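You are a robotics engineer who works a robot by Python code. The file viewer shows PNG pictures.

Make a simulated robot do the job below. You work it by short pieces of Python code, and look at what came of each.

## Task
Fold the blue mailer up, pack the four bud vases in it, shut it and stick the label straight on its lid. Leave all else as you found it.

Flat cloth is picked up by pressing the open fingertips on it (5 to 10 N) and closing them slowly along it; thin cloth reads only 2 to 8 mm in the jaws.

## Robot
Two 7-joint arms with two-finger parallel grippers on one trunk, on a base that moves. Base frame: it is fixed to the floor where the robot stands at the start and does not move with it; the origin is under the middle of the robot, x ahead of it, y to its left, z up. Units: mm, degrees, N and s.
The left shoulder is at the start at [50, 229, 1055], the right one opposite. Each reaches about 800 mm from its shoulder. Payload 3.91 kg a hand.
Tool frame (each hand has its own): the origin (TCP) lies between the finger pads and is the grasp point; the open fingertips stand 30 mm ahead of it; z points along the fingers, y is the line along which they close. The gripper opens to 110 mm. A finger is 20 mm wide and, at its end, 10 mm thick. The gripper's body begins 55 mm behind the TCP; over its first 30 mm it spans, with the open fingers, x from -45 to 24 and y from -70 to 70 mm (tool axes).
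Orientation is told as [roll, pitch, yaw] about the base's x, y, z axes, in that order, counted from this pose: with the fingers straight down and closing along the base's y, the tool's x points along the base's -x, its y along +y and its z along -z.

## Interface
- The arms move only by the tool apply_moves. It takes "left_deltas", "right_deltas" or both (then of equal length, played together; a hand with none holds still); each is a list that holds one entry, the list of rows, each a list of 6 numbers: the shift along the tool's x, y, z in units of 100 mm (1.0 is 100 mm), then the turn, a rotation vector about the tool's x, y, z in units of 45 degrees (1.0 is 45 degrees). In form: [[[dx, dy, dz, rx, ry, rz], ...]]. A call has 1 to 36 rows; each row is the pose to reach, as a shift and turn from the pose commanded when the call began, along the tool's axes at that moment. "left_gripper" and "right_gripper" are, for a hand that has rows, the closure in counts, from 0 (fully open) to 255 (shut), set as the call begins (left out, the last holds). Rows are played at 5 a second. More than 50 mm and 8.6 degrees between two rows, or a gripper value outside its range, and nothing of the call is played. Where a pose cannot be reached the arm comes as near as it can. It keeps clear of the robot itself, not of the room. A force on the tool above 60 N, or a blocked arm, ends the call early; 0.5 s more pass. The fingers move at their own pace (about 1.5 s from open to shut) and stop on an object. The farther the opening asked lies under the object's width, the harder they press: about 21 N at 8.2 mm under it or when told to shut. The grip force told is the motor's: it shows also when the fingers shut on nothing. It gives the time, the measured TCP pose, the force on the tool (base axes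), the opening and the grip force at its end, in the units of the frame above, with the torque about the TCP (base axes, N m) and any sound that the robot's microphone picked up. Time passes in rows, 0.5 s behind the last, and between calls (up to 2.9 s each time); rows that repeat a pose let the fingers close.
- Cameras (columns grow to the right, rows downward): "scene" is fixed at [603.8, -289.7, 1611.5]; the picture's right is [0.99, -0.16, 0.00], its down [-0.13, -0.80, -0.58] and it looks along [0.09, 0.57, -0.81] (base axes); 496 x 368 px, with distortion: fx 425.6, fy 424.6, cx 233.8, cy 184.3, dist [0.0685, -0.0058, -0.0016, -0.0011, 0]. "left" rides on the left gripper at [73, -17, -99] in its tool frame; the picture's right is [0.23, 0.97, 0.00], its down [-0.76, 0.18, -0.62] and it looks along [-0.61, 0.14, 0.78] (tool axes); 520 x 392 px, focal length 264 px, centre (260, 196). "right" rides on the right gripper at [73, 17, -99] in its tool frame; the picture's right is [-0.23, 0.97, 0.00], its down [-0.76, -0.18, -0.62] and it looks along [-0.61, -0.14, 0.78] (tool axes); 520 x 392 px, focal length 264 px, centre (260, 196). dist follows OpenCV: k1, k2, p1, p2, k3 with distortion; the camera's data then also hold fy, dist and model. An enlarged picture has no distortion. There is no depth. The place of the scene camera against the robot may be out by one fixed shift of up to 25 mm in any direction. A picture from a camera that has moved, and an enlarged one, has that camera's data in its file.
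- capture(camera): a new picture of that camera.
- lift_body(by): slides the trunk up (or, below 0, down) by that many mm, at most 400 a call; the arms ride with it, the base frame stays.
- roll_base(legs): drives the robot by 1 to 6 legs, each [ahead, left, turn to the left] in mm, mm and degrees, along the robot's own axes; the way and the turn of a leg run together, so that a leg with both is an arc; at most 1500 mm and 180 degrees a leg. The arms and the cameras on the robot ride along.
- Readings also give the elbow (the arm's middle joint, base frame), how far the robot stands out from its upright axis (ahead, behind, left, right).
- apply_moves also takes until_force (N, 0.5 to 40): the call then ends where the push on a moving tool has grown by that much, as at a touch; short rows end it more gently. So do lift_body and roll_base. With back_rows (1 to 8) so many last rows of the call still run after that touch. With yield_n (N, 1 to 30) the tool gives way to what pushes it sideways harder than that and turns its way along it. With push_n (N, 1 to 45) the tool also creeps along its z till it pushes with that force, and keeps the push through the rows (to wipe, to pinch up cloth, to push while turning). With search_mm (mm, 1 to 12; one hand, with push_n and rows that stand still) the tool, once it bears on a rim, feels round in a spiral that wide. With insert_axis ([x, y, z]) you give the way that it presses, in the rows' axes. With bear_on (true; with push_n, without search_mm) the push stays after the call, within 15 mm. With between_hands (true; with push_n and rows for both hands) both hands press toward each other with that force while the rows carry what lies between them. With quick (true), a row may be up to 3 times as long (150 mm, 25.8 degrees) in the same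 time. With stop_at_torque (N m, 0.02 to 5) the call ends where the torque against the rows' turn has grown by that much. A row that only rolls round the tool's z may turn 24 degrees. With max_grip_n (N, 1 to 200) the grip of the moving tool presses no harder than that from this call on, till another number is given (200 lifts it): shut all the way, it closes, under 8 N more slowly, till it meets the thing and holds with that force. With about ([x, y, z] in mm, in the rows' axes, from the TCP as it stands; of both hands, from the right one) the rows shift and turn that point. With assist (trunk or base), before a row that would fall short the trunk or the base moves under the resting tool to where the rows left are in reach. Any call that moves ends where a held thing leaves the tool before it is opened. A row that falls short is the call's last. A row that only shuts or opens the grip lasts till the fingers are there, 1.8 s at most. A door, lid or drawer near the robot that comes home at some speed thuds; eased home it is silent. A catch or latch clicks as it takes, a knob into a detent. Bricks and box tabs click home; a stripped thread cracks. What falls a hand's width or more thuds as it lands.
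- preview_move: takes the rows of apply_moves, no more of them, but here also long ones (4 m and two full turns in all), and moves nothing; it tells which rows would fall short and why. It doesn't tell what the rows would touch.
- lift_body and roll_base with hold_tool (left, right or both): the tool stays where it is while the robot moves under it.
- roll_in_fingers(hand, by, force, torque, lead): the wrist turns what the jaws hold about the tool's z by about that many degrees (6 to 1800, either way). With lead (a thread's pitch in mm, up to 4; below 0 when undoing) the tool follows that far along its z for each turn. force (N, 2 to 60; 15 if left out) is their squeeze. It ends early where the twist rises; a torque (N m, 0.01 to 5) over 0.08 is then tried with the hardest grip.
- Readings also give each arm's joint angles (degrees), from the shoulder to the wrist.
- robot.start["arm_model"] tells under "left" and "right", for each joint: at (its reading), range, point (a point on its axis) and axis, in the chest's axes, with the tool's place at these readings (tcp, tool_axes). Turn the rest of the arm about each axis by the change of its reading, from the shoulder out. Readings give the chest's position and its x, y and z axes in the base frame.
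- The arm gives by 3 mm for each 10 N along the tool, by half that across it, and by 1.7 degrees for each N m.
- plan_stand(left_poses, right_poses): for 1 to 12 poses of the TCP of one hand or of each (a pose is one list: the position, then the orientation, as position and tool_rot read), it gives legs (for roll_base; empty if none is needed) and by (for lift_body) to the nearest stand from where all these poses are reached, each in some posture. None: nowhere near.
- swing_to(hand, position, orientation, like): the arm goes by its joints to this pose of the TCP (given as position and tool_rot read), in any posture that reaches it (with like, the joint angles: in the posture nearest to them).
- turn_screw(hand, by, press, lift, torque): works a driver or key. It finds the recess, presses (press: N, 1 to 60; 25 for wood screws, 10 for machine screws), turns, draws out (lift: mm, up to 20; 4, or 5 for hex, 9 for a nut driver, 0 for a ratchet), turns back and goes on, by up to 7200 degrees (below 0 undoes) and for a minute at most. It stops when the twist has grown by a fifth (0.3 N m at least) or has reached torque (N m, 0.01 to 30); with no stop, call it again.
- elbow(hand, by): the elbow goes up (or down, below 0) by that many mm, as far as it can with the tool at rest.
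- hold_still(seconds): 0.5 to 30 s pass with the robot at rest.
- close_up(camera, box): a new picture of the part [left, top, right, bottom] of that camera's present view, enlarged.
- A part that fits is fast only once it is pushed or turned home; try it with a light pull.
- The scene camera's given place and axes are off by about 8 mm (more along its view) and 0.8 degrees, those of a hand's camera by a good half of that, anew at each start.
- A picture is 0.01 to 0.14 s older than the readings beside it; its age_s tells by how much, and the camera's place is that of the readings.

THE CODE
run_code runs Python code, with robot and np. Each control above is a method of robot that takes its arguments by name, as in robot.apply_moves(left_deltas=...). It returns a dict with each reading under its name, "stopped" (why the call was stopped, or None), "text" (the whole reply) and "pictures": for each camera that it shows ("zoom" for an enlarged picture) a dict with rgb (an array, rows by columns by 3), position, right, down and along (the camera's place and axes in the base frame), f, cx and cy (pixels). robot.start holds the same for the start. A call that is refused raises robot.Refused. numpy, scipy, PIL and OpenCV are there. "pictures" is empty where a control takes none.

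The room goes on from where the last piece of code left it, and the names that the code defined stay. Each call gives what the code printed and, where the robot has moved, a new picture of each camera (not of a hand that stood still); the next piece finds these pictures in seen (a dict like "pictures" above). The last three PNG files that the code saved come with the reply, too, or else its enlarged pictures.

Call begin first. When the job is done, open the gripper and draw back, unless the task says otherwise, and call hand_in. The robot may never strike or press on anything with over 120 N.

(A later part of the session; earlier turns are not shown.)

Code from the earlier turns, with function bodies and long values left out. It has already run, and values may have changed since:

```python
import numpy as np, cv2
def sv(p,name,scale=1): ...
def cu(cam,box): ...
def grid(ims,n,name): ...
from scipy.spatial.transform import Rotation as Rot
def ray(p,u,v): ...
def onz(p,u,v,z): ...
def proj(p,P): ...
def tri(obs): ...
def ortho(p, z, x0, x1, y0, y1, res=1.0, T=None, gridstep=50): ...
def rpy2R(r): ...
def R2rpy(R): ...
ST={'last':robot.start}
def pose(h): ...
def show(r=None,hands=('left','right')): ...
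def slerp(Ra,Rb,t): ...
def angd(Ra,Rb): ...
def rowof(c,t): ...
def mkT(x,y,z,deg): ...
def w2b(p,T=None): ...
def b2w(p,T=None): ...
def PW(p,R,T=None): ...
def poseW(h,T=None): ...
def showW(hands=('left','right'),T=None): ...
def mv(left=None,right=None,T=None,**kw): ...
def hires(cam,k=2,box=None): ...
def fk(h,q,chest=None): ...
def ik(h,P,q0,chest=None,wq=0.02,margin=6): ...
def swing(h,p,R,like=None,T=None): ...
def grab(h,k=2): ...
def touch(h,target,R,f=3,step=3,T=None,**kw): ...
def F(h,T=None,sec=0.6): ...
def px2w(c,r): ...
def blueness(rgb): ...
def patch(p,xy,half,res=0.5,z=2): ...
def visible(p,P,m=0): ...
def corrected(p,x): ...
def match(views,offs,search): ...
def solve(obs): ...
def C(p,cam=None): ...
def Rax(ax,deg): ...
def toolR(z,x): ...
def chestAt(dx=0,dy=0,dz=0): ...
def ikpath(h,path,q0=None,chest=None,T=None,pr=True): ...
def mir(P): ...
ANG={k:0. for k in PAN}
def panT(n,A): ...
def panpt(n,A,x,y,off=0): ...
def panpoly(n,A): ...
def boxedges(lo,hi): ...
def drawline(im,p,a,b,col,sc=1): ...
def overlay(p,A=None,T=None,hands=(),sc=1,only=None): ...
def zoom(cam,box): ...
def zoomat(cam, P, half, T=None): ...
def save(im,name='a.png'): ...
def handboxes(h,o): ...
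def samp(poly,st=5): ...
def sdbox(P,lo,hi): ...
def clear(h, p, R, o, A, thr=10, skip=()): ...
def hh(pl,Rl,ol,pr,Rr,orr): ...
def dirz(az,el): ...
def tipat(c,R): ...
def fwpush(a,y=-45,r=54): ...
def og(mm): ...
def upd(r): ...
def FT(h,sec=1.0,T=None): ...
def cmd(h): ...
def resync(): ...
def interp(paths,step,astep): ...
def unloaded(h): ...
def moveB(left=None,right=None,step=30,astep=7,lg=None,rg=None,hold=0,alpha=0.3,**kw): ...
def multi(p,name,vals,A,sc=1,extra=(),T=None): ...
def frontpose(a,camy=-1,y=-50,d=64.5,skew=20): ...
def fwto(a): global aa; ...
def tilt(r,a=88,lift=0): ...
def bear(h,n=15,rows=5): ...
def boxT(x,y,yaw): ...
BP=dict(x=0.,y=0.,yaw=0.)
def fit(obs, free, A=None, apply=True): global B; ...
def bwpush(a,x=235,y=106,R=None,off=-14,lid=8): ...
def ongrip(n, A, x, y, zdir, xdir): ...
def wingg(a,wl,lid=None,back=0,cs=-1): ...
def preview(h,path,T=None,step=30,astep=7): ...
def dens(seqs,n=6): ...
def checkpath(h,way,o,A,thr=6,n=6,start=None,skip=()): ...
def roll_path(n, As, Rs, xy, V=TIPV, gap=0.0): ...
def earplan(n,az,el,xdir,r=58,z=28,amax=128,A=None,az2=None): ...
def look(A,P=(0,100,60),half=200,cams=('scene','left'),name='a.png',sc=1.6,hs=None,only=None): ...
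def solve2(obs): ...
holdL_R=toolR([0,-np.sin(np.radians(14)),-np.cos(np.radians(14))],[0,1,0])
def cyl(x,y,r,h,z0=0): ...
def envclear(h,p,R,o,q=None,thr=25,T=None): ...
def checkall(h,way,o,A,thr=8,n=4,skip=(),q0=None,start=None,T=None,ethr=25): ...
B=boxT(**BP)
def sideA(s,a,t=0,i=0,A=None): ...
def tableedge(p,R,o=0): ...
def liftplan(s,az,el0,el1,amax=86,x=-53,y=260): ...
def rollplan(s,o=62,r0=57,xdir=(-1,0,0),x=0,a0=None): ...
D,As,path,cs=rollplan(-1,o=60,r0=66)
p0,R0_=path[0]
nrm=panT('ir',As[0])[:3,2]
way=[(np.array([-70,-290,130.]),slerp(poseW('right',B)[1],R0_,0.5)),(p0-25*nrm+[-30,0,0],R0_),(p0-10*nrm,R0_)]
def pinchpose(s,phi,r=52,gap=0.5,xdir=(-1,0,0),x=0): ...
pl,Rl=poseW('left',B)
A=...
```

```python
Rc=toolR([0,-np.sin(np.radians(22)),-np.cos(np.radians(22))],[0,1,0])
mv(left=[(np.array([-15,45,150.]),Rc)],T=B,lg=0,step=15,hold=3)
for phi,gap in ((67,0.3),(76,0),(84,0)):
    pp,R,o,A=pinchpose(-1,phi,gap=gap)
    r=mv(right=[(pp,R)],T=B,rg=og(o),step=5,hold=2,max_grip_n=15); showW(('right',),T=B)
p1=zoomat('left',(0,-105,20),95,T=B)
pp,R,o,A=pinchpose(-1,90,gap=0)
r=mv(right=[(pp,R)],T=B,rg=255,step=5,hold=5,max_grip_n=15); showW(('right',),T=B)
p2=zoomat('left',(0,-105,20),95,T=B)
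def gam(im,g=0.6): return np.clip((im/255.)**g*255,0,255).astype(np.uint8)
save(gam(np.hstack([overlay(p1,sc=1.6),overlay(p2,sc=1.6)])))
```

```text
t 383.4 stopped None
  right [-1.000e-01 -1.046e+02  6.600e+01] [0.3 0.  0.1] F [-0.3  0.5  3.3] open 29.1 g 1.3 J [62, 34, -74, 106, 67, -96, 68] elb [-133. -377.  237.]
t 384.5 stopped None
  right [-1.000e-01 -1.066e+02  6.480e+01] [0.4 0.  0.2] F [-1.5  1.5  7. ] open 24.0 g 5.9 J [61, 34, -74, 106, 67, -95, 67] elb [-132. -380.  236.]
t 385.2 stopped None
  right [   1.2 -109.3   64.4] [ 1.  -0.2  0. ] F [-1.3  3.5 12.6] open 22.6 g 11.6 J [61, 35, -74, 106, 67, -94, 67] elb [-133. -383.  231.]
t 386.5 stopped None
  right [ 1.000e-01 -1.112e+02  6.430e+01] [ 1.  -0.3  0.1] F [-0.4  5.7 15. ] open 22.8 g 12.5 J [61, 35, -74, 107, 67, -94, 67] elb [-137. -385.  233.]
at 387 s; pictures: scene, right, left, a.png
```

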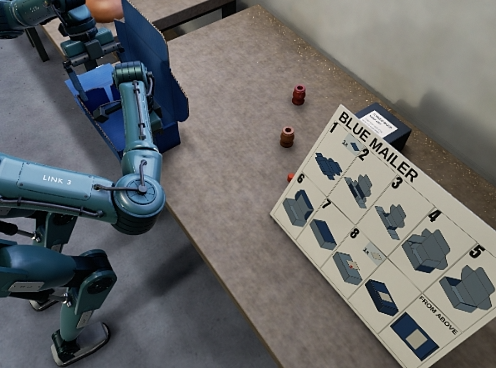

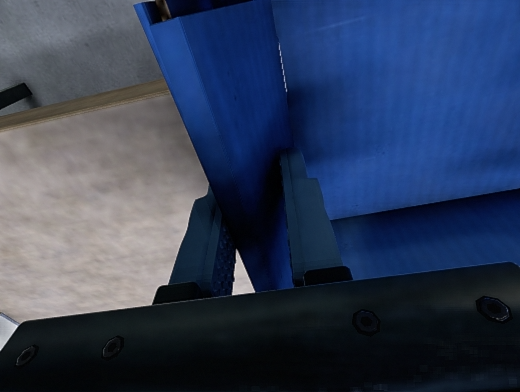

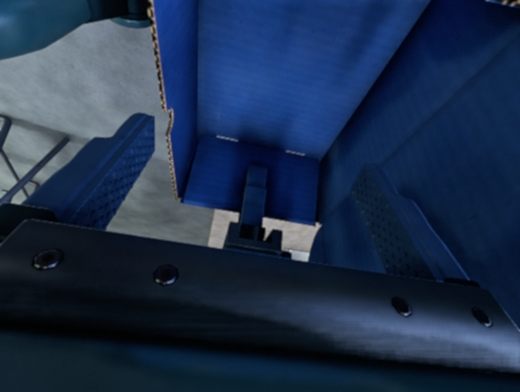

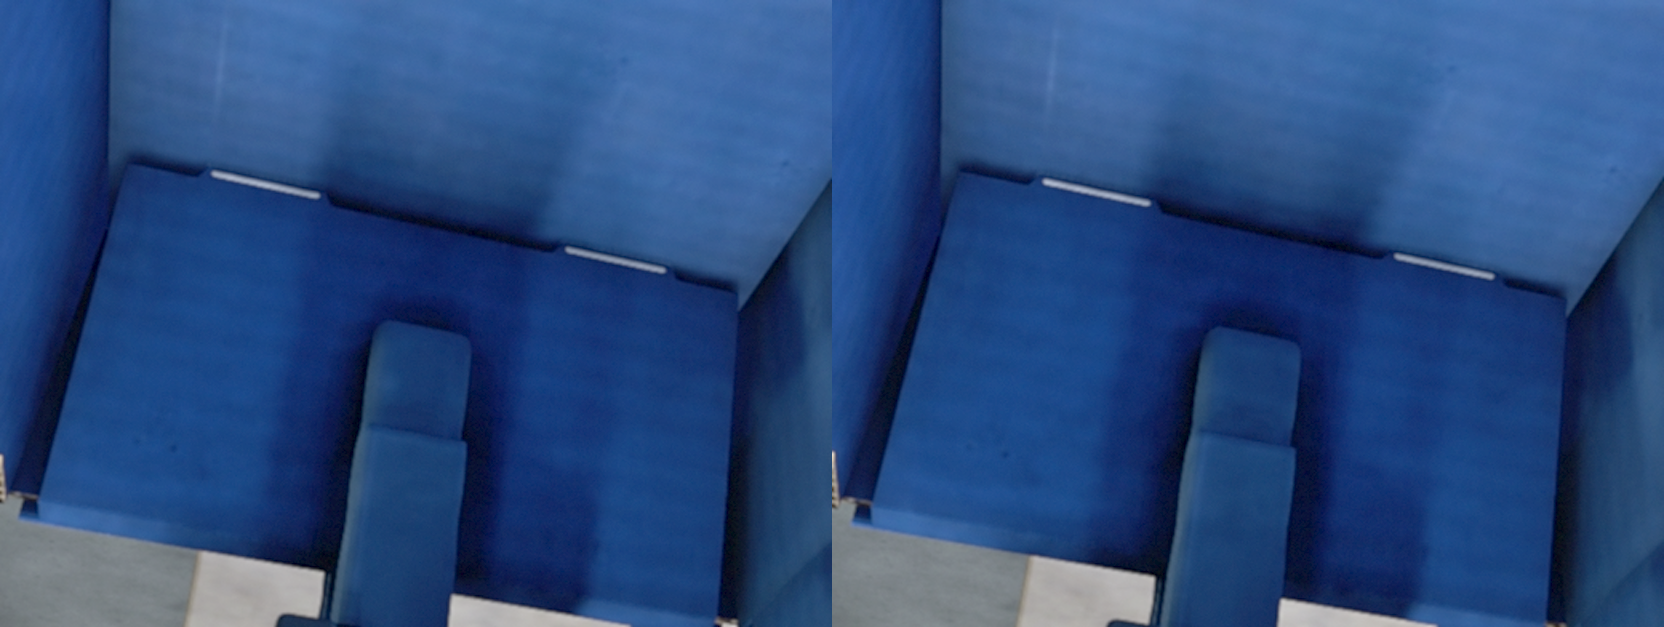

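```python
pr,Rr=poseW('right',B)
r=mv(right=[(np.array([0,-111,65.0]),toolR([0,0,-1],[-1,0,0]))],T=B,step=2,hold=4,max_grip_n=15); showW(('right',),T=B); print(FT('right'))
p1=zoomat('left',(0,-105,20),95,T=B); p2=zoomat('right',(-60,-110,70),60,T=B)
save(gam(np.hstack([overlay(p1,sc=1.6),overlay(p2,sc=1.6)])))
```

```text
t 388.2 stopped None
  right [  -1.  -111.3   64. ] [ 0.8 -0.1 -0.1] F [ 0.1 -0.5  3. ] open 22.8 g 12.0 J [61, 35, -74, 107, 67, -95, 67] elb [-137. -385.  233.]
(array([ 0.63, -0.1 ,  3.01]), array([ 0.457, -0.063, -0.01 ]))
at 389 s; pictures: scene, a.png
```

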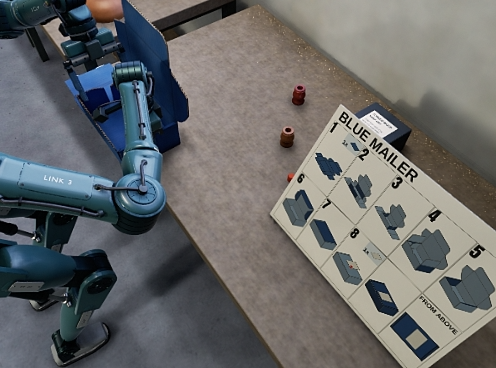

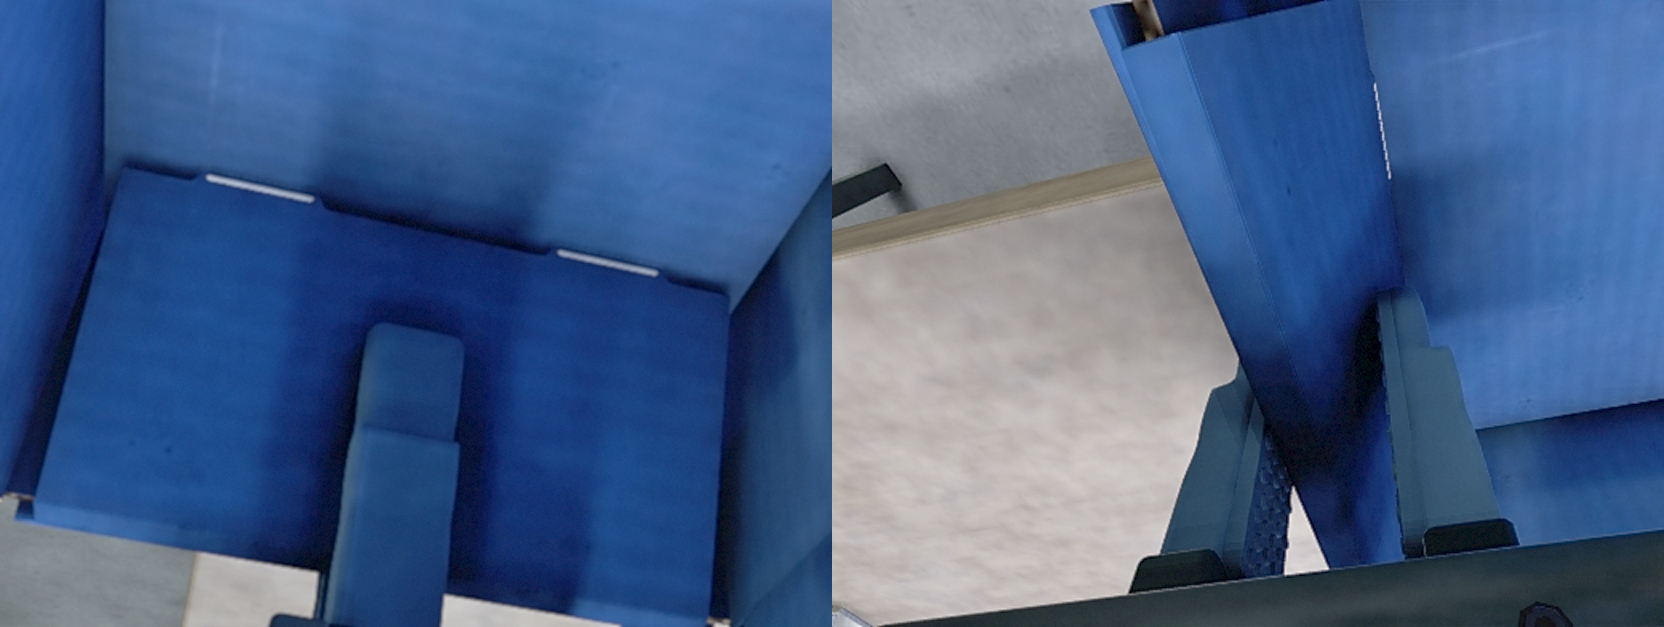

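```python
Rd=toolR([0,np.sin(np.radians(1.0)),-1],[-1,0,0])
r=mv(right=[(np.array([0,-106.5,64.5]),Rd)],T=B,rg=og(33),step=3,hold=3,max_grip_n=200); showW(('right',),T=B)
r=mv(right=[(np.array([0,-104.5,54]),Rd)],T=B,rg=og(37),step=3,hold=1); showW(('right',),T=B)
r=mv(right=[(np.array([0,-103.0,44]),Rd)],T=B,rg=og(40),step=3,hold=1); showW(('right',),T=B)
p1=zoomat('left',(0,-105,20),95,T=B); p2=zoomat('right',(-40,-110,60),80,T=B)
save(gam(np.hstack([overlay(p1,sc=1.6),overlay(p2,sc=1.6)])))
```

```text
t 390.3 stopped None
  right [  -0.3 -108.4   63. ] [ 0.9 -0.  -0.2] F [-0.6  0.7  1.4] open 32.8 g 0.3 J [61, 34, -74, 106, 67, -95, 67] elb [-132. -377.  233.]
t 391.4 stopped None
  right [  -0.2 -104.9   54.1] [ 1.   0.  -0.2] F [0.8 1.3 1.3] open 37.0 g 0.3 J [60, 34, -74, 106, 66, -94, 67] elb [-133. -380.  230.]
t 392.5 stopped None
  right [  -0.6 -104.    44. ] [ 1.   0.  -0.2] F [0.7 1.  1.2] open 40.3 g 0.1 J [59, 33, -75, 105, 65, -93, 67] elb [-136. -374.  225.]
at 393 s; pictures: scene, right, a.png
```

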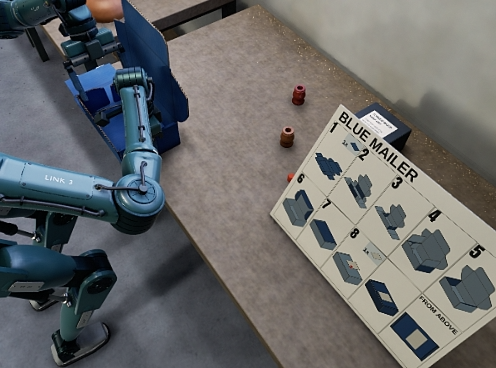

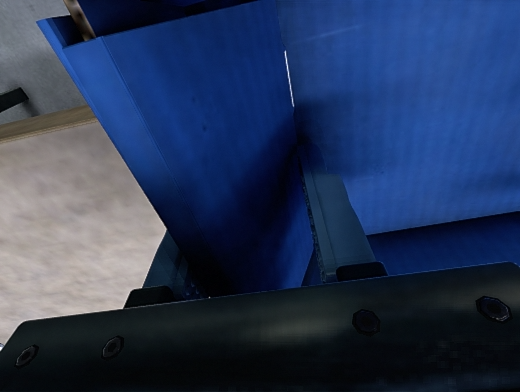

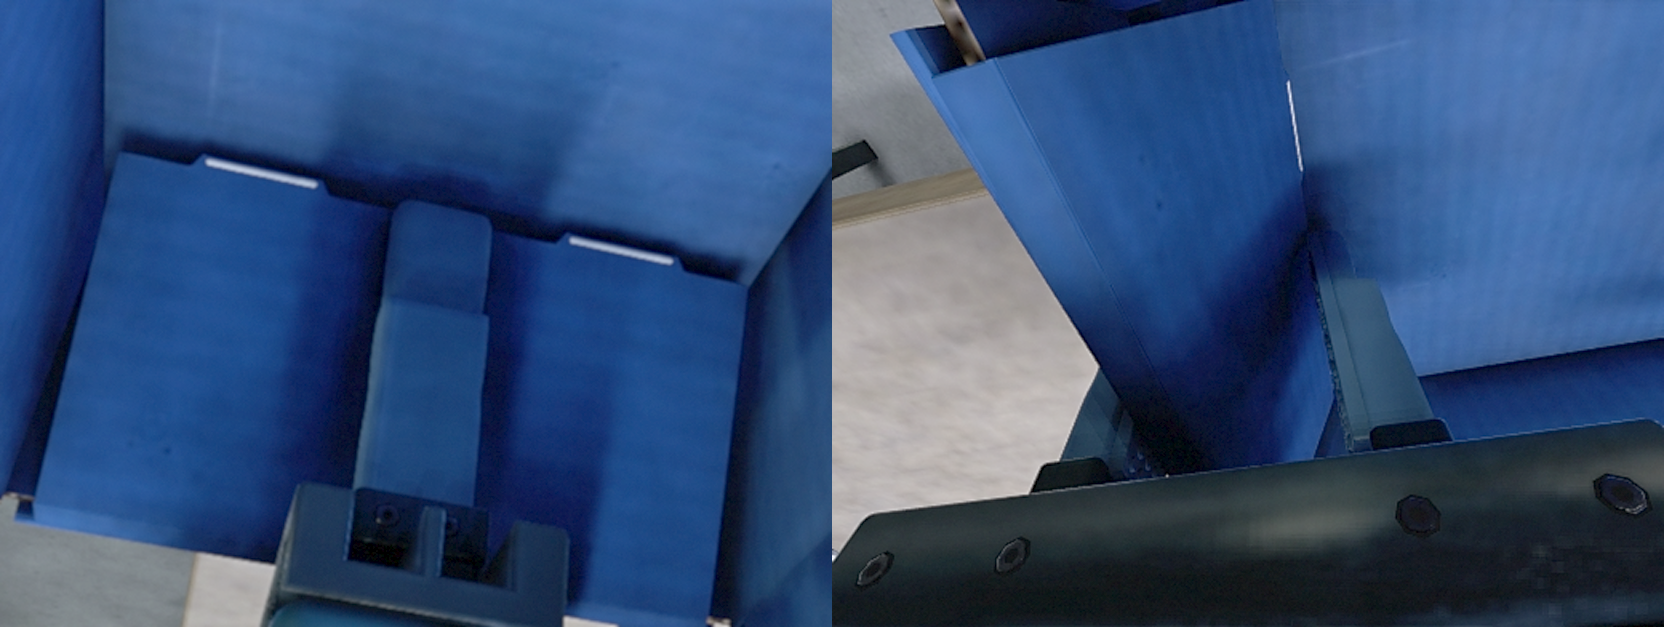

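```python
r=mv(right=[(np.array([0,-106.5,43]),Rd)],T=B,rg=og(28),step=2,hold=2,max_grip_n=200); showW(('right',),T=B)
r=mv(right=[(np.array([0,-113.5,43.5]),Rd)],T=B,rg=255,step=3.5,hold=5); showW(('right',),T=B); print(r['text'][-400:])
p1=zoomat('left',(0,-105,20),95,T=B); p2=zoomat('right',(-40,-110,60),80,T=B)
save(gam(np.hstack([overlay(p1,sc=1.6),overlay(p2,sc=1.6)])))
```

```text
t 393.4 stopped None
  right [  -0.2 -106.8   43.7] [0.9 0.1 0. ] F [-0.5  0.9  3.2] open 29.3 g 2.1 J [59, 34, -75, 105, 65, -93, 66] elb [-138. -377.  227.]
t 394.9 stopped None
  right [-1.000e-01 -1.144e+02  4.450e+01] [1.6 0.  0. ] F [-0.5  1.5  3. ] open 24.1 g 18.3 J [60, 36, -76, 106, 66, -91, 66] elb [-140. -386.  229.]
[59.8, 35.6, -75.5, 105.5, 66.4, -91.2, 65.8]
right_elbow: [494.9, 132.7, 1009.3]
right joints allow a turn about the tool's z of: [120.0, -240.0]
trunk travel left (down, up): [-356.0, 147.0]
robot x, y, heading: [75.4, 372.0, 25.2]
stands out: [471.0, 295.0, 412.0, 458.0]
chest position: [74.2, 370.9, 1135.9]
chest axes: [[0.9044, 0.4266, 0.0002], [-0.4266, 0.9044, -0.0001], [-0.0002, 0.0, 1.0]]
at 395 s; pictures: scene, right, a.png
```

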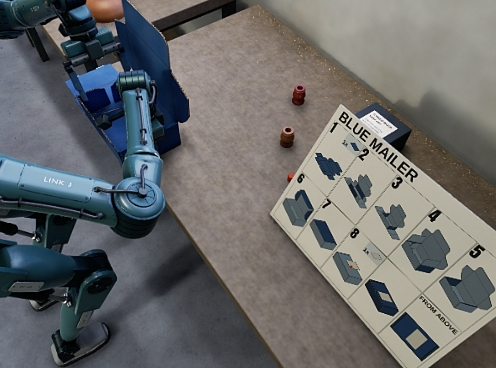

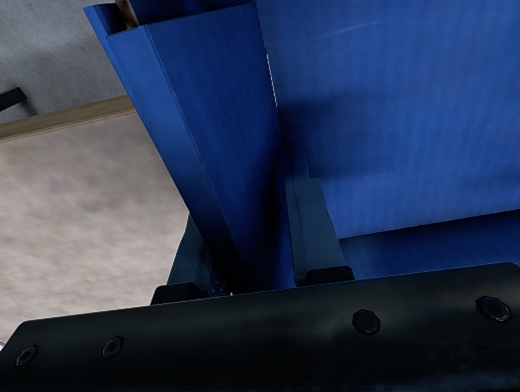

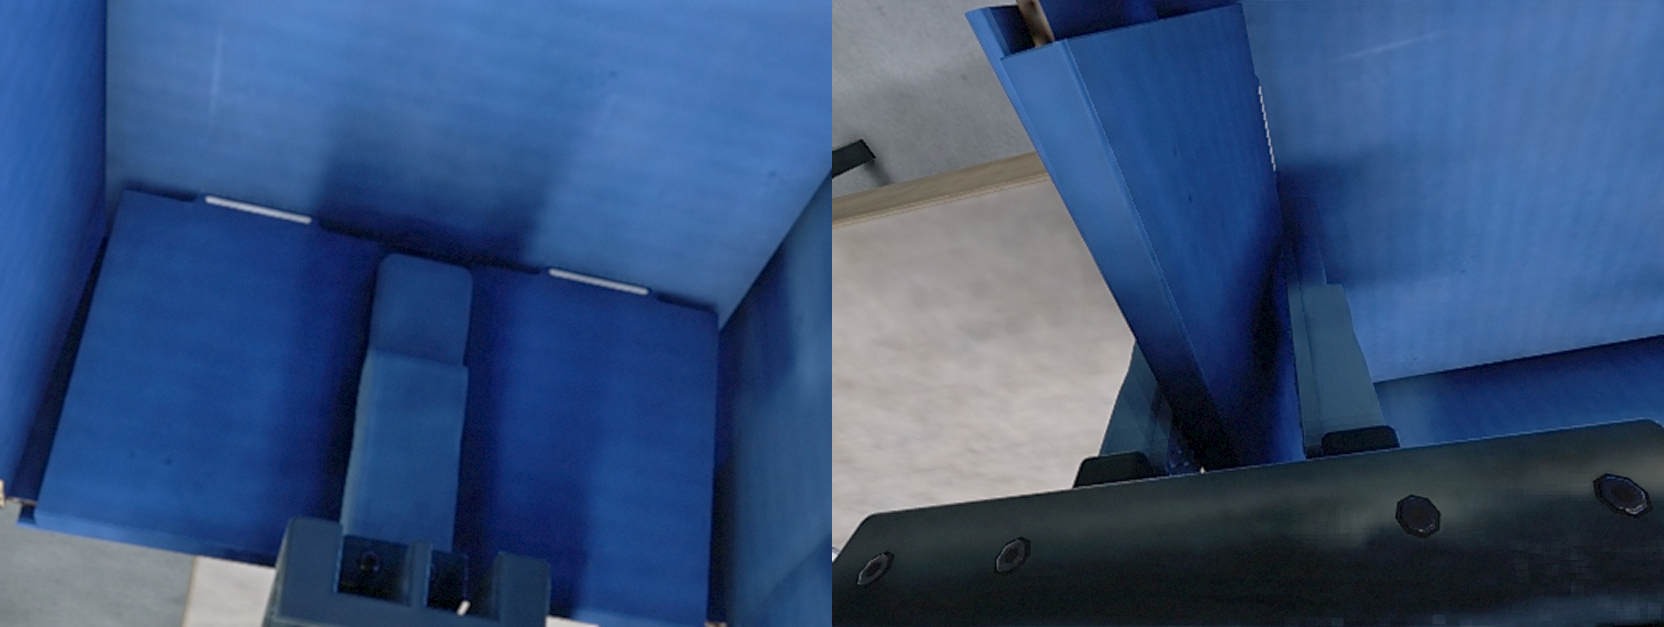

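```python
print(FT('right'))
p1=zoomat('left',(-40,-95,4),35,T=B); p2=zoomat('right',(-75,-116,80),22,T=B); p3=zoomat('scene',(70,-118,70),100,T=B)
save(gam(np.hstack([overlay(p1,sc=1.2)[:440],overlay(p2,sc=1.2)[:440],overlay(p3,sc=1.2)[:440]])))
```

```text
(array([0.08, 0.95, 2.66]), array([0.413, 0.146, 0.02 ]))
at 396 s; pictures: scene, a.png
```

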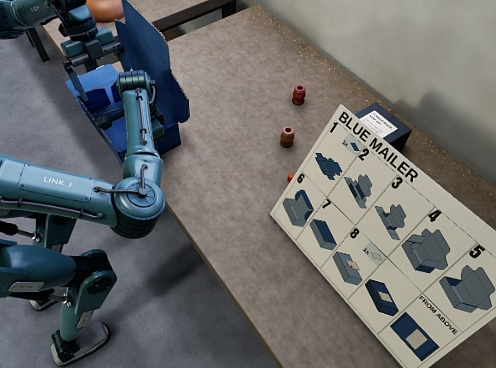

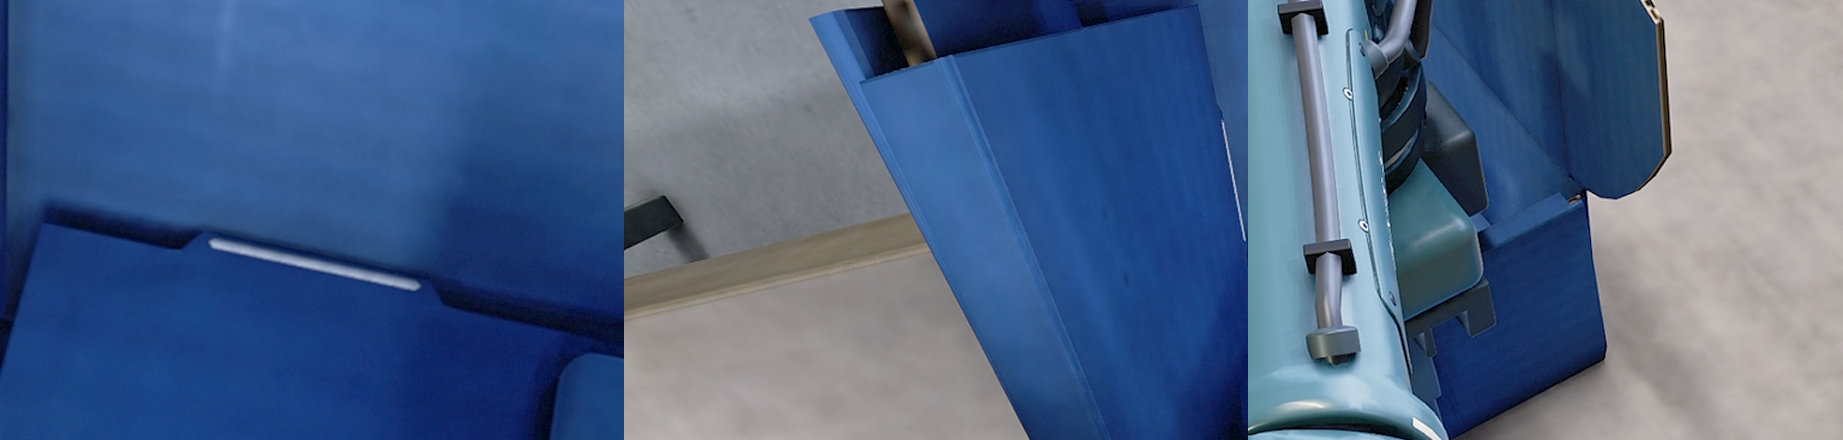

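```python
pr,Rr=poseW('right',B); dy=(pr[1]-ST['last']['right_opening']/2)+119.3
c=w2b([0,dy,0],B); cw=b2w(c); BP.update(x=cw[0],y=cw[1]); B=boxT(**BP); print(BP)
holdL_p=np.array([0,40,4.7])-30*holdL_R[:,2]
way=[(holdL_p+[-4,0,100],holdL_R),(holdL_p+[0,0,10],holdL_R)]
print(hh(*way[1],0,*poseW('right',B),24))
mv(left=way[:1],T=B,lg=255,step=15,hold=7); mv(left=way[1:],T=B,step=15,hold=1)
r=mv(left=[(holdL_p+[0,0,-6],holdL_R)],T=B,step=2,until_force=4); bear('left',10); showW(T=B)
c0=cmd('right'); piv=w2b([0,-119.3,14],B); ax=B[:3,0]
def rolled(c0,piv,deg):
    Rr=Rot.from_rotvec(ax*np.radians(deg)).as_matrix(); return (piv+Rr@(c0[0]-piv),Rr@c0[1])
for d in (3,6):
    r=moveB(right=[rolled(c0,piv,d)],astep=1,hold=2,alpha=0); showW(('right',),T=B); print(r['right_ft_torque'])
    if r['right_opening']<15: break
p1=zoomat('right',(-40,-110,60),80,T=B); save(gam(overlay(p1,sc=1.6)))
```

```text
{'x': np.float64(-62.203740217978826), 'y': np.float64(-13.791568518795794), 'yaw': 0.5}
(56.4, 'block', 'body')
  !! stopped in row 7 (left hand): the force on the tool changed by as much as was asked; the commanded pose now lies on the row's line, as far along as the tool got
t 403.0 stopped None
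  left [-0.3 46.9 35.1] [ -0.1 -13.8 -89.8] F [-3.9  2.5  8.7] open 0.0 g 16.2 J [46, 22, -60, 100, -123, 92, 154] elb [-149.  347.  158.]
  right [   0.9 -108.6   44.6] [1.8 0.3 0. ] F [ 1.6 -2.   0.2] open 18.7 g 16.6 J [60, 36, -75, 105, 67, -91, 66] elb [-141. -378.  227.]
t 404.4 stopped None
  right [   0.8 -110.8   44.1] [ 3.6  0.2 -0.1] F [-0.1 -5.6 -1. ] open 12.5 g 18.8 J [59, 37, -74, 106, 67, -90, 64] elb [-144. -386.  226.]
[-0.33, -0.21, 0.01]
at 404 s; pictures: scene, right, left, a.png
```

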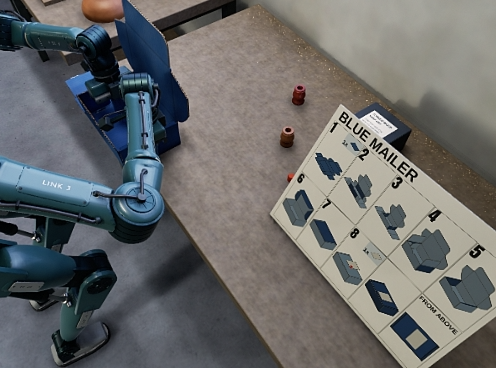

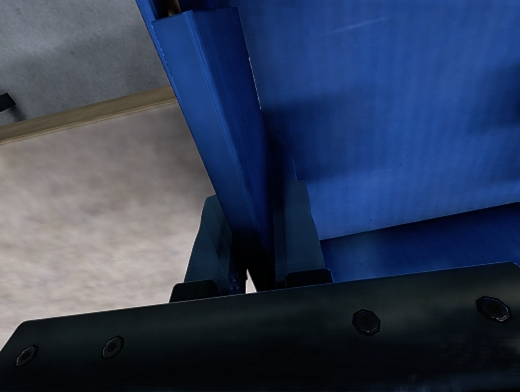

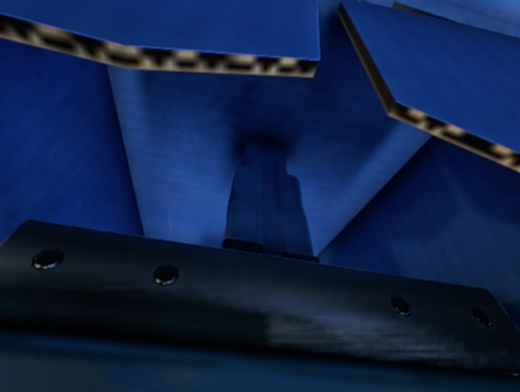

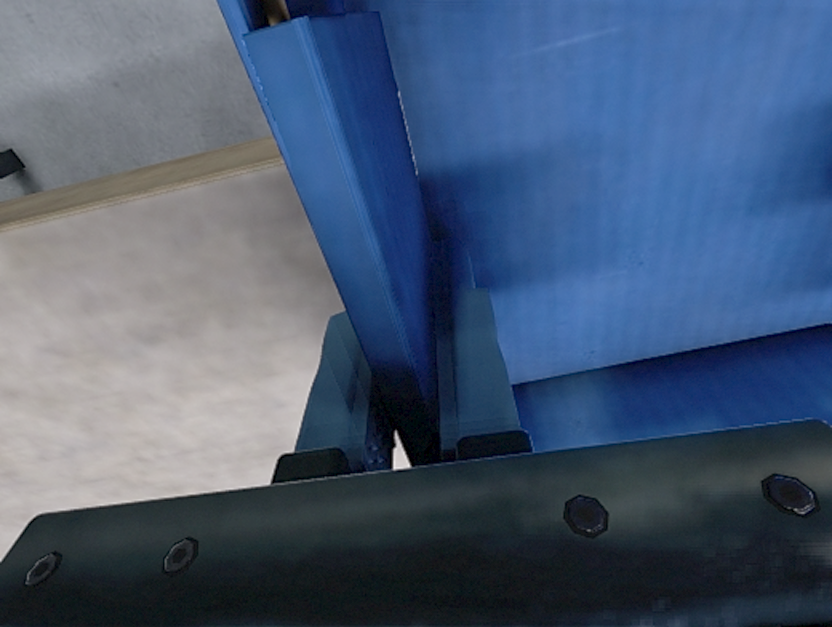

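```python
R_=toolR([0,np.sin(np.radians(0.3)),-1],[-1,0,0])
r=mv(right=[(np.array([0,-114.0,44.5]),R_)],T=B,step=2,astep=1,hold=6); showW(('right',),T=B)
r=upd(robot.hold_still(seconds=2)); showW(('right',),T=B)
p1=zoomat('right',(-40,-110,60),80,T=B); save(gam(overlay(p1,sc=1.6)))
```

```text
t 406.5 stopped None
  right [   0.7 -113.2   45.1] [ 0.9  0.2 -0.2] F [ 0.6  3.6 -0.9] open 10.1 g 12.8 J [60, 36, -75, 106, 66, -92, 66] elb [-139. -381.  230.]
t 408.5 stopped None
  right [   0.7 -113.4   45.1] [ 0.9  0.2 -0.2] F [ 0.1  3.2 -1.3] open 10.0 g 12.7 J [60, 36, -75, 106, 66, -92, 66] elb [-139. -381.  230.]
at 409 s; pictures: scene, a.png
```

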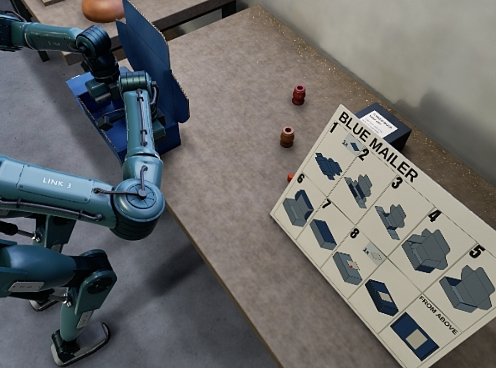

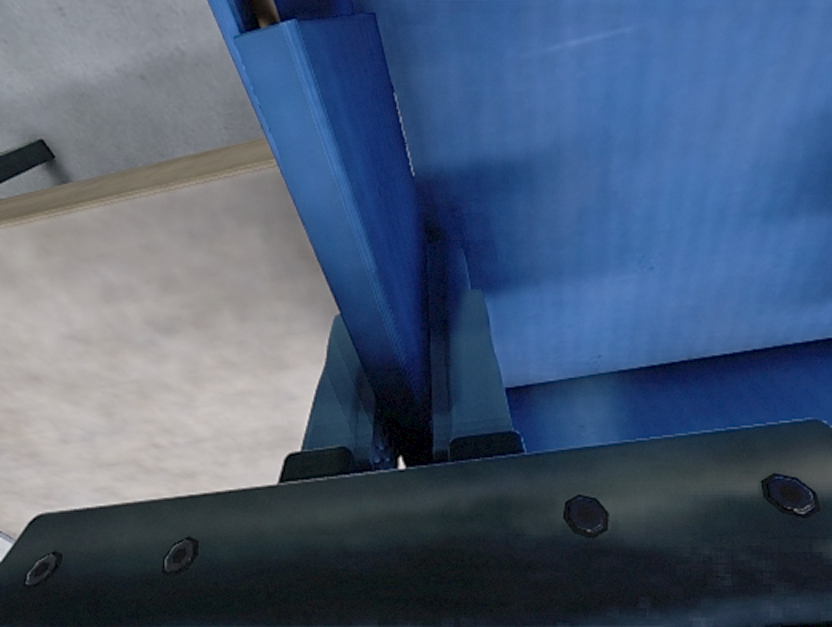

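```python
c0=cmd('right'); piv=w2b([0,-119.3,78],B)
r=moveB(right=[rolled(c0,piv,-2.0)],astep=0.7,hold=5,alpha=0,rg=255,max_grip_n=200); showW(('right',),T=B); print(r['right_ft_torque'])
p1=zoomat('right',(-40,-110,30),60,T=B); save(gam(overlay(p1,sc=1.6)))
```

```text
t 410.2 stopped None
  right [  -1.  -113.8   44.5] [-0.4  0.2 -0.2] F [ 0.9  5.1 -1.8] open 8.9 g 19.3 J [60, 36, -76, 105, 66, -93, 66] elb [-139. -378.  228.]
[0.31, 0.09, -0.07]
at 410 s; pictures: scene, a.png
```

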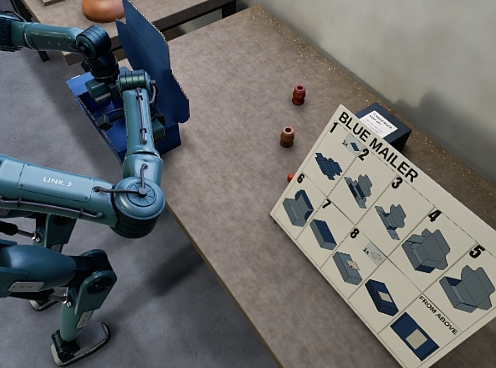

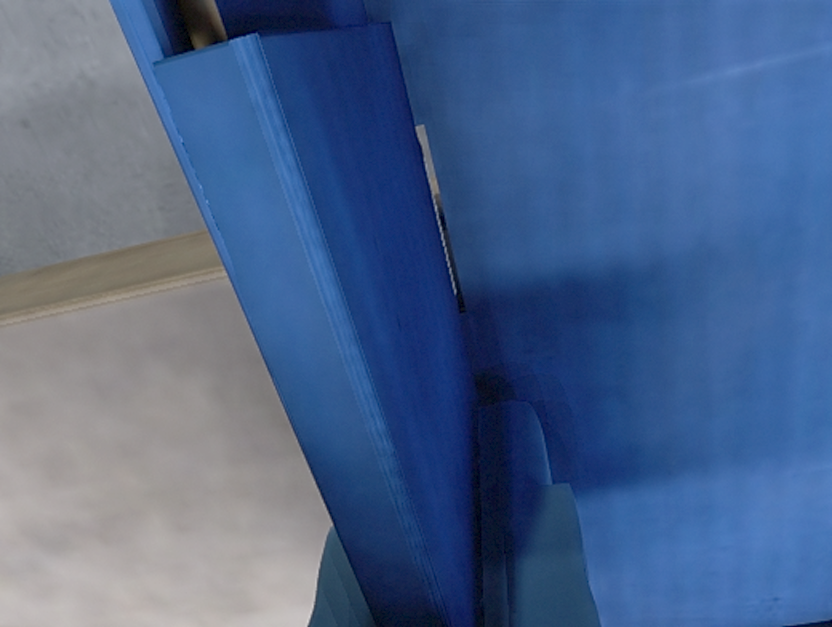

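```python
c0=cmd('right')
r=moveB(right=[(c0[0]+[0,0,-4.5],c0[1])],step=1.5,hold=3,alpha=0); showW(('right',),T=B); print(r['right_ft_torque'])
p1=zoomat('right',(-40,-110,30),60,T=B)
r=moveB(right=[cmd('right')],hold=5,alpha=0,rg=255,max_grip_n=3); showW(('right',),T=B)
p2=zoomat('right',(-40,-110,30),60,T=B)
save(gam(np.hstack([overlay(p1,sc=1.6),overlay(p2,sc=1.6)])))
```

```text
t 411.5 stopped None
  right [  -1.  -113.7   44.5] [-0.4  0.2 -0.2] F [-0.6  3.6  9.7] open 8.9 g 19.2 J [60, 36, -76, 105, 66, -93, 66] elb [-139. -378.  228.]
[0.24, 0.13, -0.08]
  !! heard: click, click
t 412.8 stopped None
  right [  -0.3 -115.5   42. ] [-0.6  0.1 -0.1] F [-0.1  4.   5.1] open 9.3 g 4.1 J [60, 36, -76, 105, 66, -93, 66] elb [-138. -381.  230.]
at 413 s; pictures: scene, a.png
```

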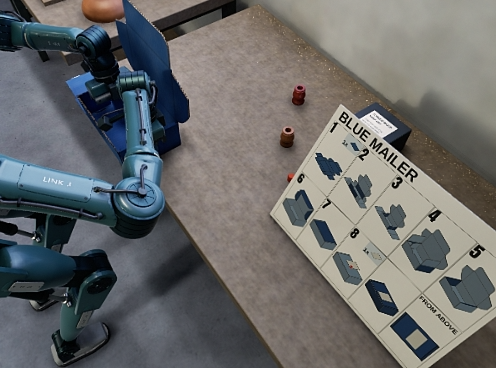

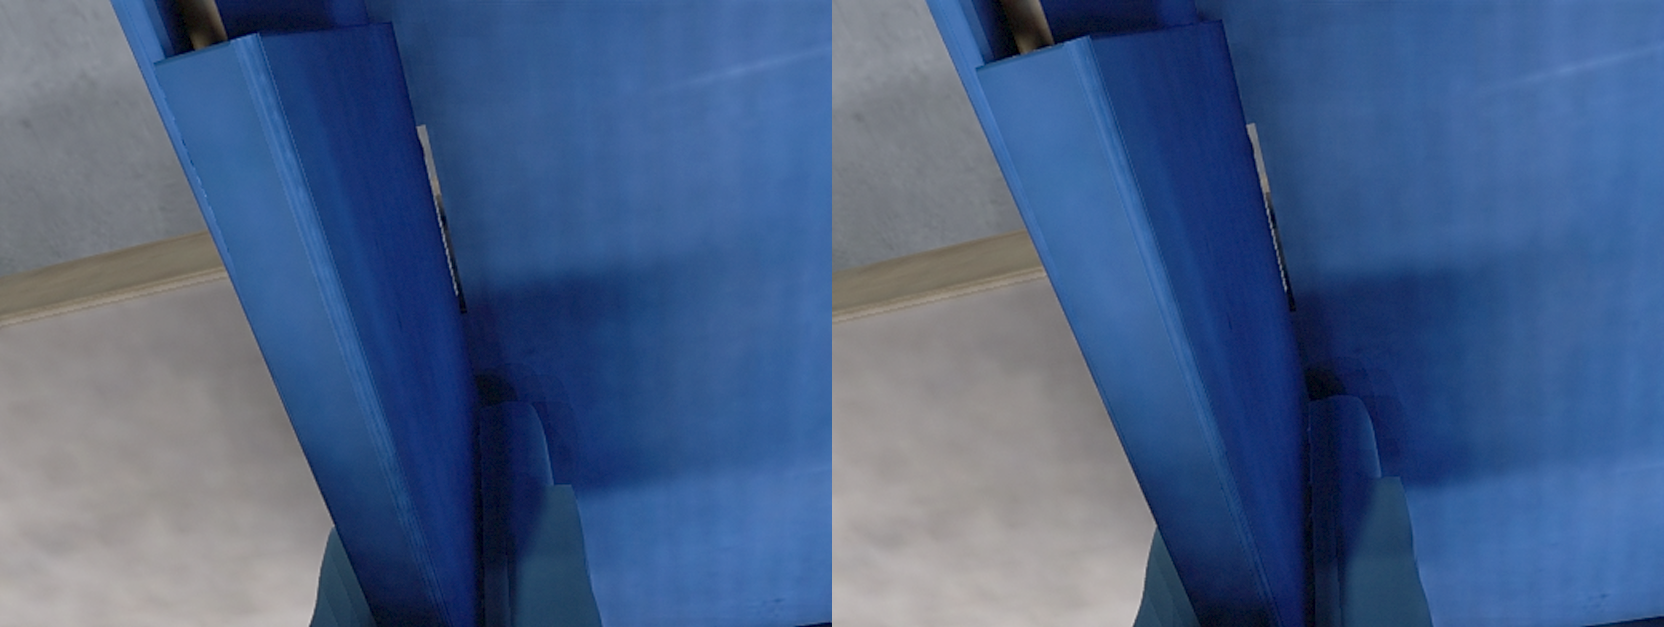

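```python
pr,Rr=poseW('right',B)
r=mv(right=[(np.array([0,-115,45.]),Rr)],T=B,rg=og(16),hold=4); showW(('right',),T=B)
r=mv(right=[(np.array([0,-115,45.]),Rr)],T=B,rg=og(34),hold=3,max_grip_n=200)
mv(right=[(np.array([-5,-115,135.]),Rr)],T=B,step=15)
mv(right=[(np.array([-60,-230,150.]),toolR([0,0.4,-1],[-0.7,-0.7,0]))],T=B,rg=0,step=20,hold=2)
pl,Rl=poseW('left',B)
mv(left=[(pl+[0,0,15],Rl),(np.array([-10,45,150.]),Rc)],T=B,step=15); mv(left=[(np.array([-15,45,150.]),Rc)],T=B,lg=0,hold=6)
ANG.update(sr=90,tr=90,ir=90)
p1=zoomat('left',(0,-105,30),110,T=B); p2=zoomat('scene',(0,0,50),230,T=B)
save(gam(np.hstack([overlay(p1,sc=1.6)[:590],overlay(p2,ANG,sc=1.6)]),0.8))
```

```text
t 413.9 stopped None
  right [  -0.9 -117.5   44.1] [-0.3  0.3 -0.2] F [ 0.5  0.3 -0.3] open 15.7 g 0.0 J [60, 36, -75, 106, 66, -93, 66] elb [-138. -381.  232.]
at 422 s; pictures: scene, right, left, a.png
```

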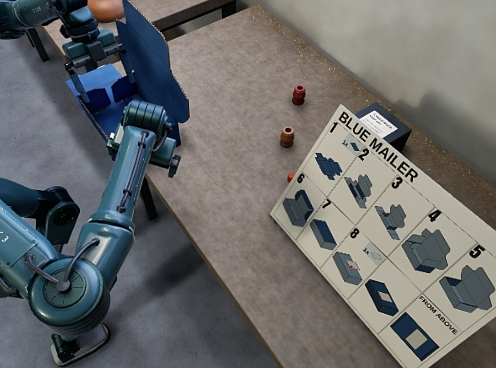

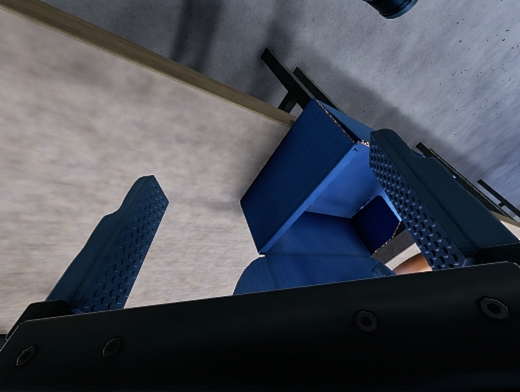

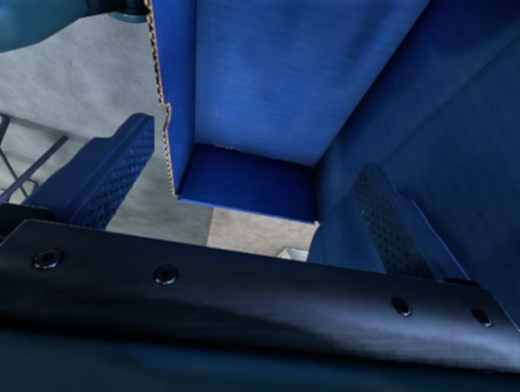

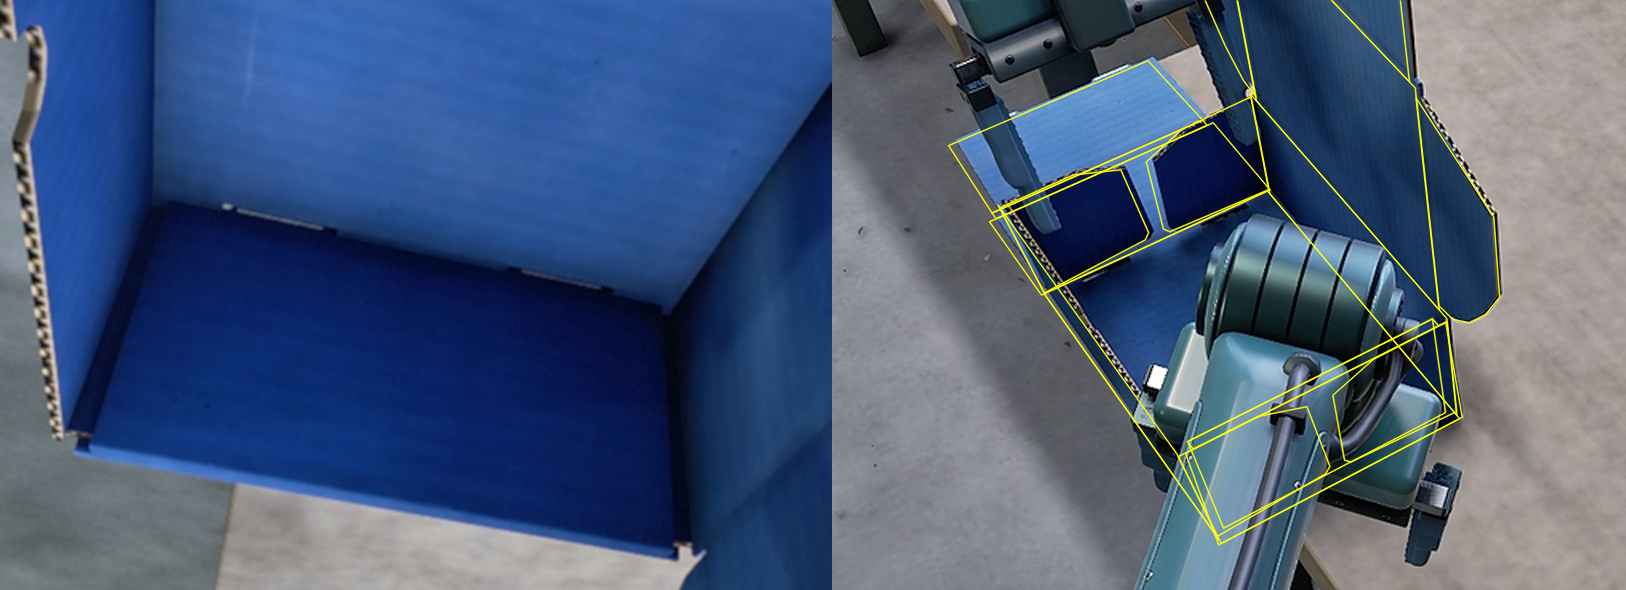

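```python
pl,Rl=poseW('left')
mv(left=[(pl+[-10,30,30],Rl),(np.array([-130,270,210.]),Rl)],right=[(poseW('right')[0],poseW('right')[1]),(np.array([-170,-330,200.]),poseW('right')[1])],step=25); showW()
Rt=toolR(dirz(-75,48),[-1,0,0])
q,e=ik('left',PW([-140,300,190],Rt),[20,60,-20,110,105,-85,20]); print(q.round(0),e)
r=swing('left',[-140,300,190],Rt,like=q); resync(); showW()
ps=look(ANG,(0,40,50),260,cams=('scene',),sc=2.2)
```

```text
t 424.8 stopped None
  left [-131.3  269.   206.4] [ -0.1 -22.1 -89.6] F [-0.5 -0.2  0.7] open 110.0 g 0.0 J [37, 70, -24, 124, -79, 95, 137] elb [-351.  519.  278.]
  right [-170.3 -329.7  199.8] [ 16.4 -14.7  41.2] F [-1.2 -0.4 -0.3] open 110.0 g 0.0 J [56, 96, -54, 126, 113, -79, -14] elb [-436. -539.  377.]
[ -5.  56.  23. 124. 101. -93.  33.] 0.011859454251865258
t 430.0 stopped None
  left [-140.6  301.3  190.2] [-41.4  -7.6   6.7] F [-0.1 -0.   0.1] open 110.0 g 0.0 J [-13, 64, 24, 124, 106, -84, 30] elb [-443.  510.  230.]
  right [-170.3 -329.3  199.8] [ 16.4 -14.6  41.2] F [0.4 0.2 1.9] open 110.0 g 0.0 J [56, 96, -54, 126, 113, -79, -14] elb [-436. -539.  378.]
at 430 s; pictures: scene, right, left, a.png
```

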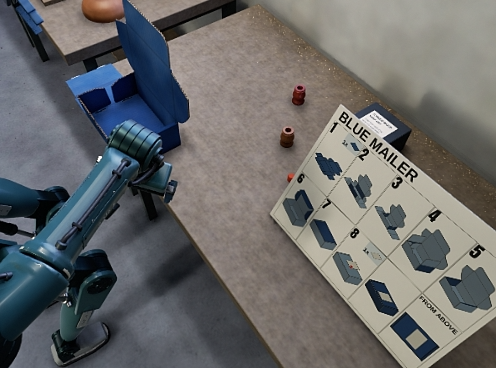

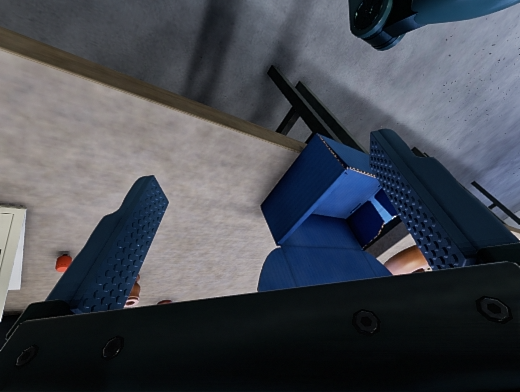

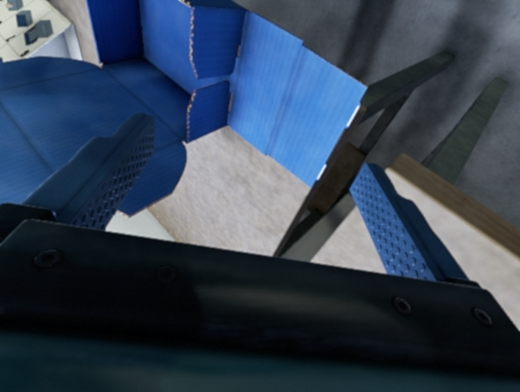

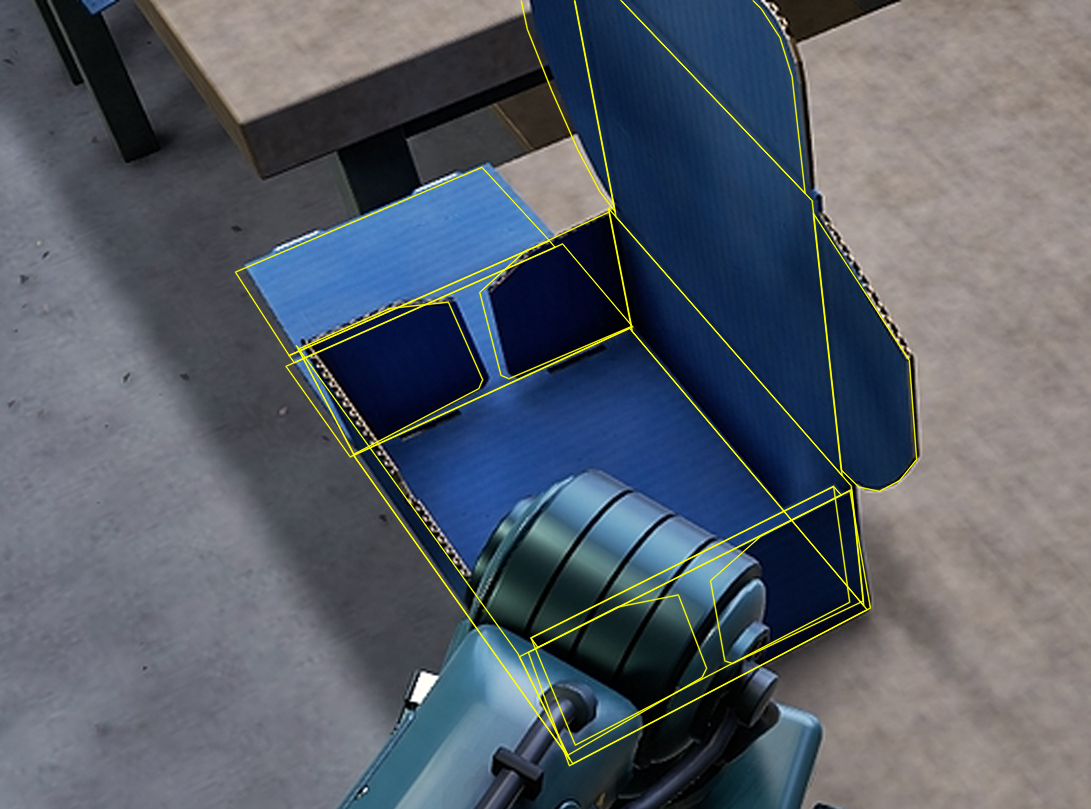

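```python
p=ps[0]; k2=2.2
fit([(p,(245/k2,267/k2),'il',(-71.5,279.3)),(p,(489/k2,164/k2),'il',(71.5,279.3)),(p,(303/k2,343/k2),'fw',(-154.7,114.8)),(p,(868/k2,605/k2),'floor',(78.5,-118.5)),(p,(431/k2,424/k2),'floor',(-40.5,111.5)),(p,(576/k2,359/k2),'floor',(40.5,111.5)),(p,(913/k2,356/k2),'wr',(273,-176)),(p,(613/k2,207/k2),'bw',(154.7,114.8))],['x','y','yaw','fw','bw'])
holdR_R=rpy2R([0,-12,90]); holdR_p=np.array([2,-35,4.5])-30*holdR_R[:,2]
way=[(np.array([-40,-180,190.]),holdR_R),(holdR_p+[-4,0,110],holdR_R),(holdR_p+[0,0,10],holdR_R)]; checkall('right',way,0,ANG)
mv(right=way[:2],T=B,rg=255,step=20,hold=1); mv(right=way[2:],T=B,step=15,hold=1)
r=mv(right=[(holdR_p+[0,0,-6],holdR_R)],T=B,step=2,until_force=4); bear('right',12); showW(('right',),T=B)
angs,As,path=liftplan(1,58,14,40,x=-57.5,y=260)
p0,R0_=path[0]
way=[(np.array([-150,320,70.]),slerp(poseW('left',B)[1],R0_,0.6)),(p0-50*R0_[:,2]+[-10,0,-24],R0_)]
print([tableedge(*w) for w in way+path[:1]]); checkall('left',way+path[::4],0,None); preview('left',way+path[::3],T=B)
```

```text
{'x': -60.1, 'y': -12.6, 'yaw': -0.1, 'fw': 86.2, 'bw': 86.6} res mm [1.7 0.7 1.8 2.1 1.4 0.8 0.8 1.6]
right worst {} ik err 0.0 qmin [ 58.  30. -75. 103.  68. -96. -27.] qmax [ 68.  86. -52. 127. 107. -83. -15.]
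  !! stopped in row 8 (right hand): the force on the tool changed by as much as was asked; the commanded pose now lies on the row's line, as far along as the tool got
t 439.0 stopped None
  right [  1.7 -40.8  34.5] [ -0.2 -11.6  89.9] F [-2.1 -4.5 11.4] open 0.0 g 16.6 J [57, 29, -74, 101, 66, -84, -23] elb [-130. -349.  208.]
[np.float64(104.8), np.float64(47.1), np.float64(7.6)]
left worst {} ik err 0.0 qmin [-37.  19.  -1.  96.  63. -83. -15.] qmax [ -2.  54.  34. 141. 106. -70.  50.]
25 every row is in reach
at 439 s; pictures: scene, right
```

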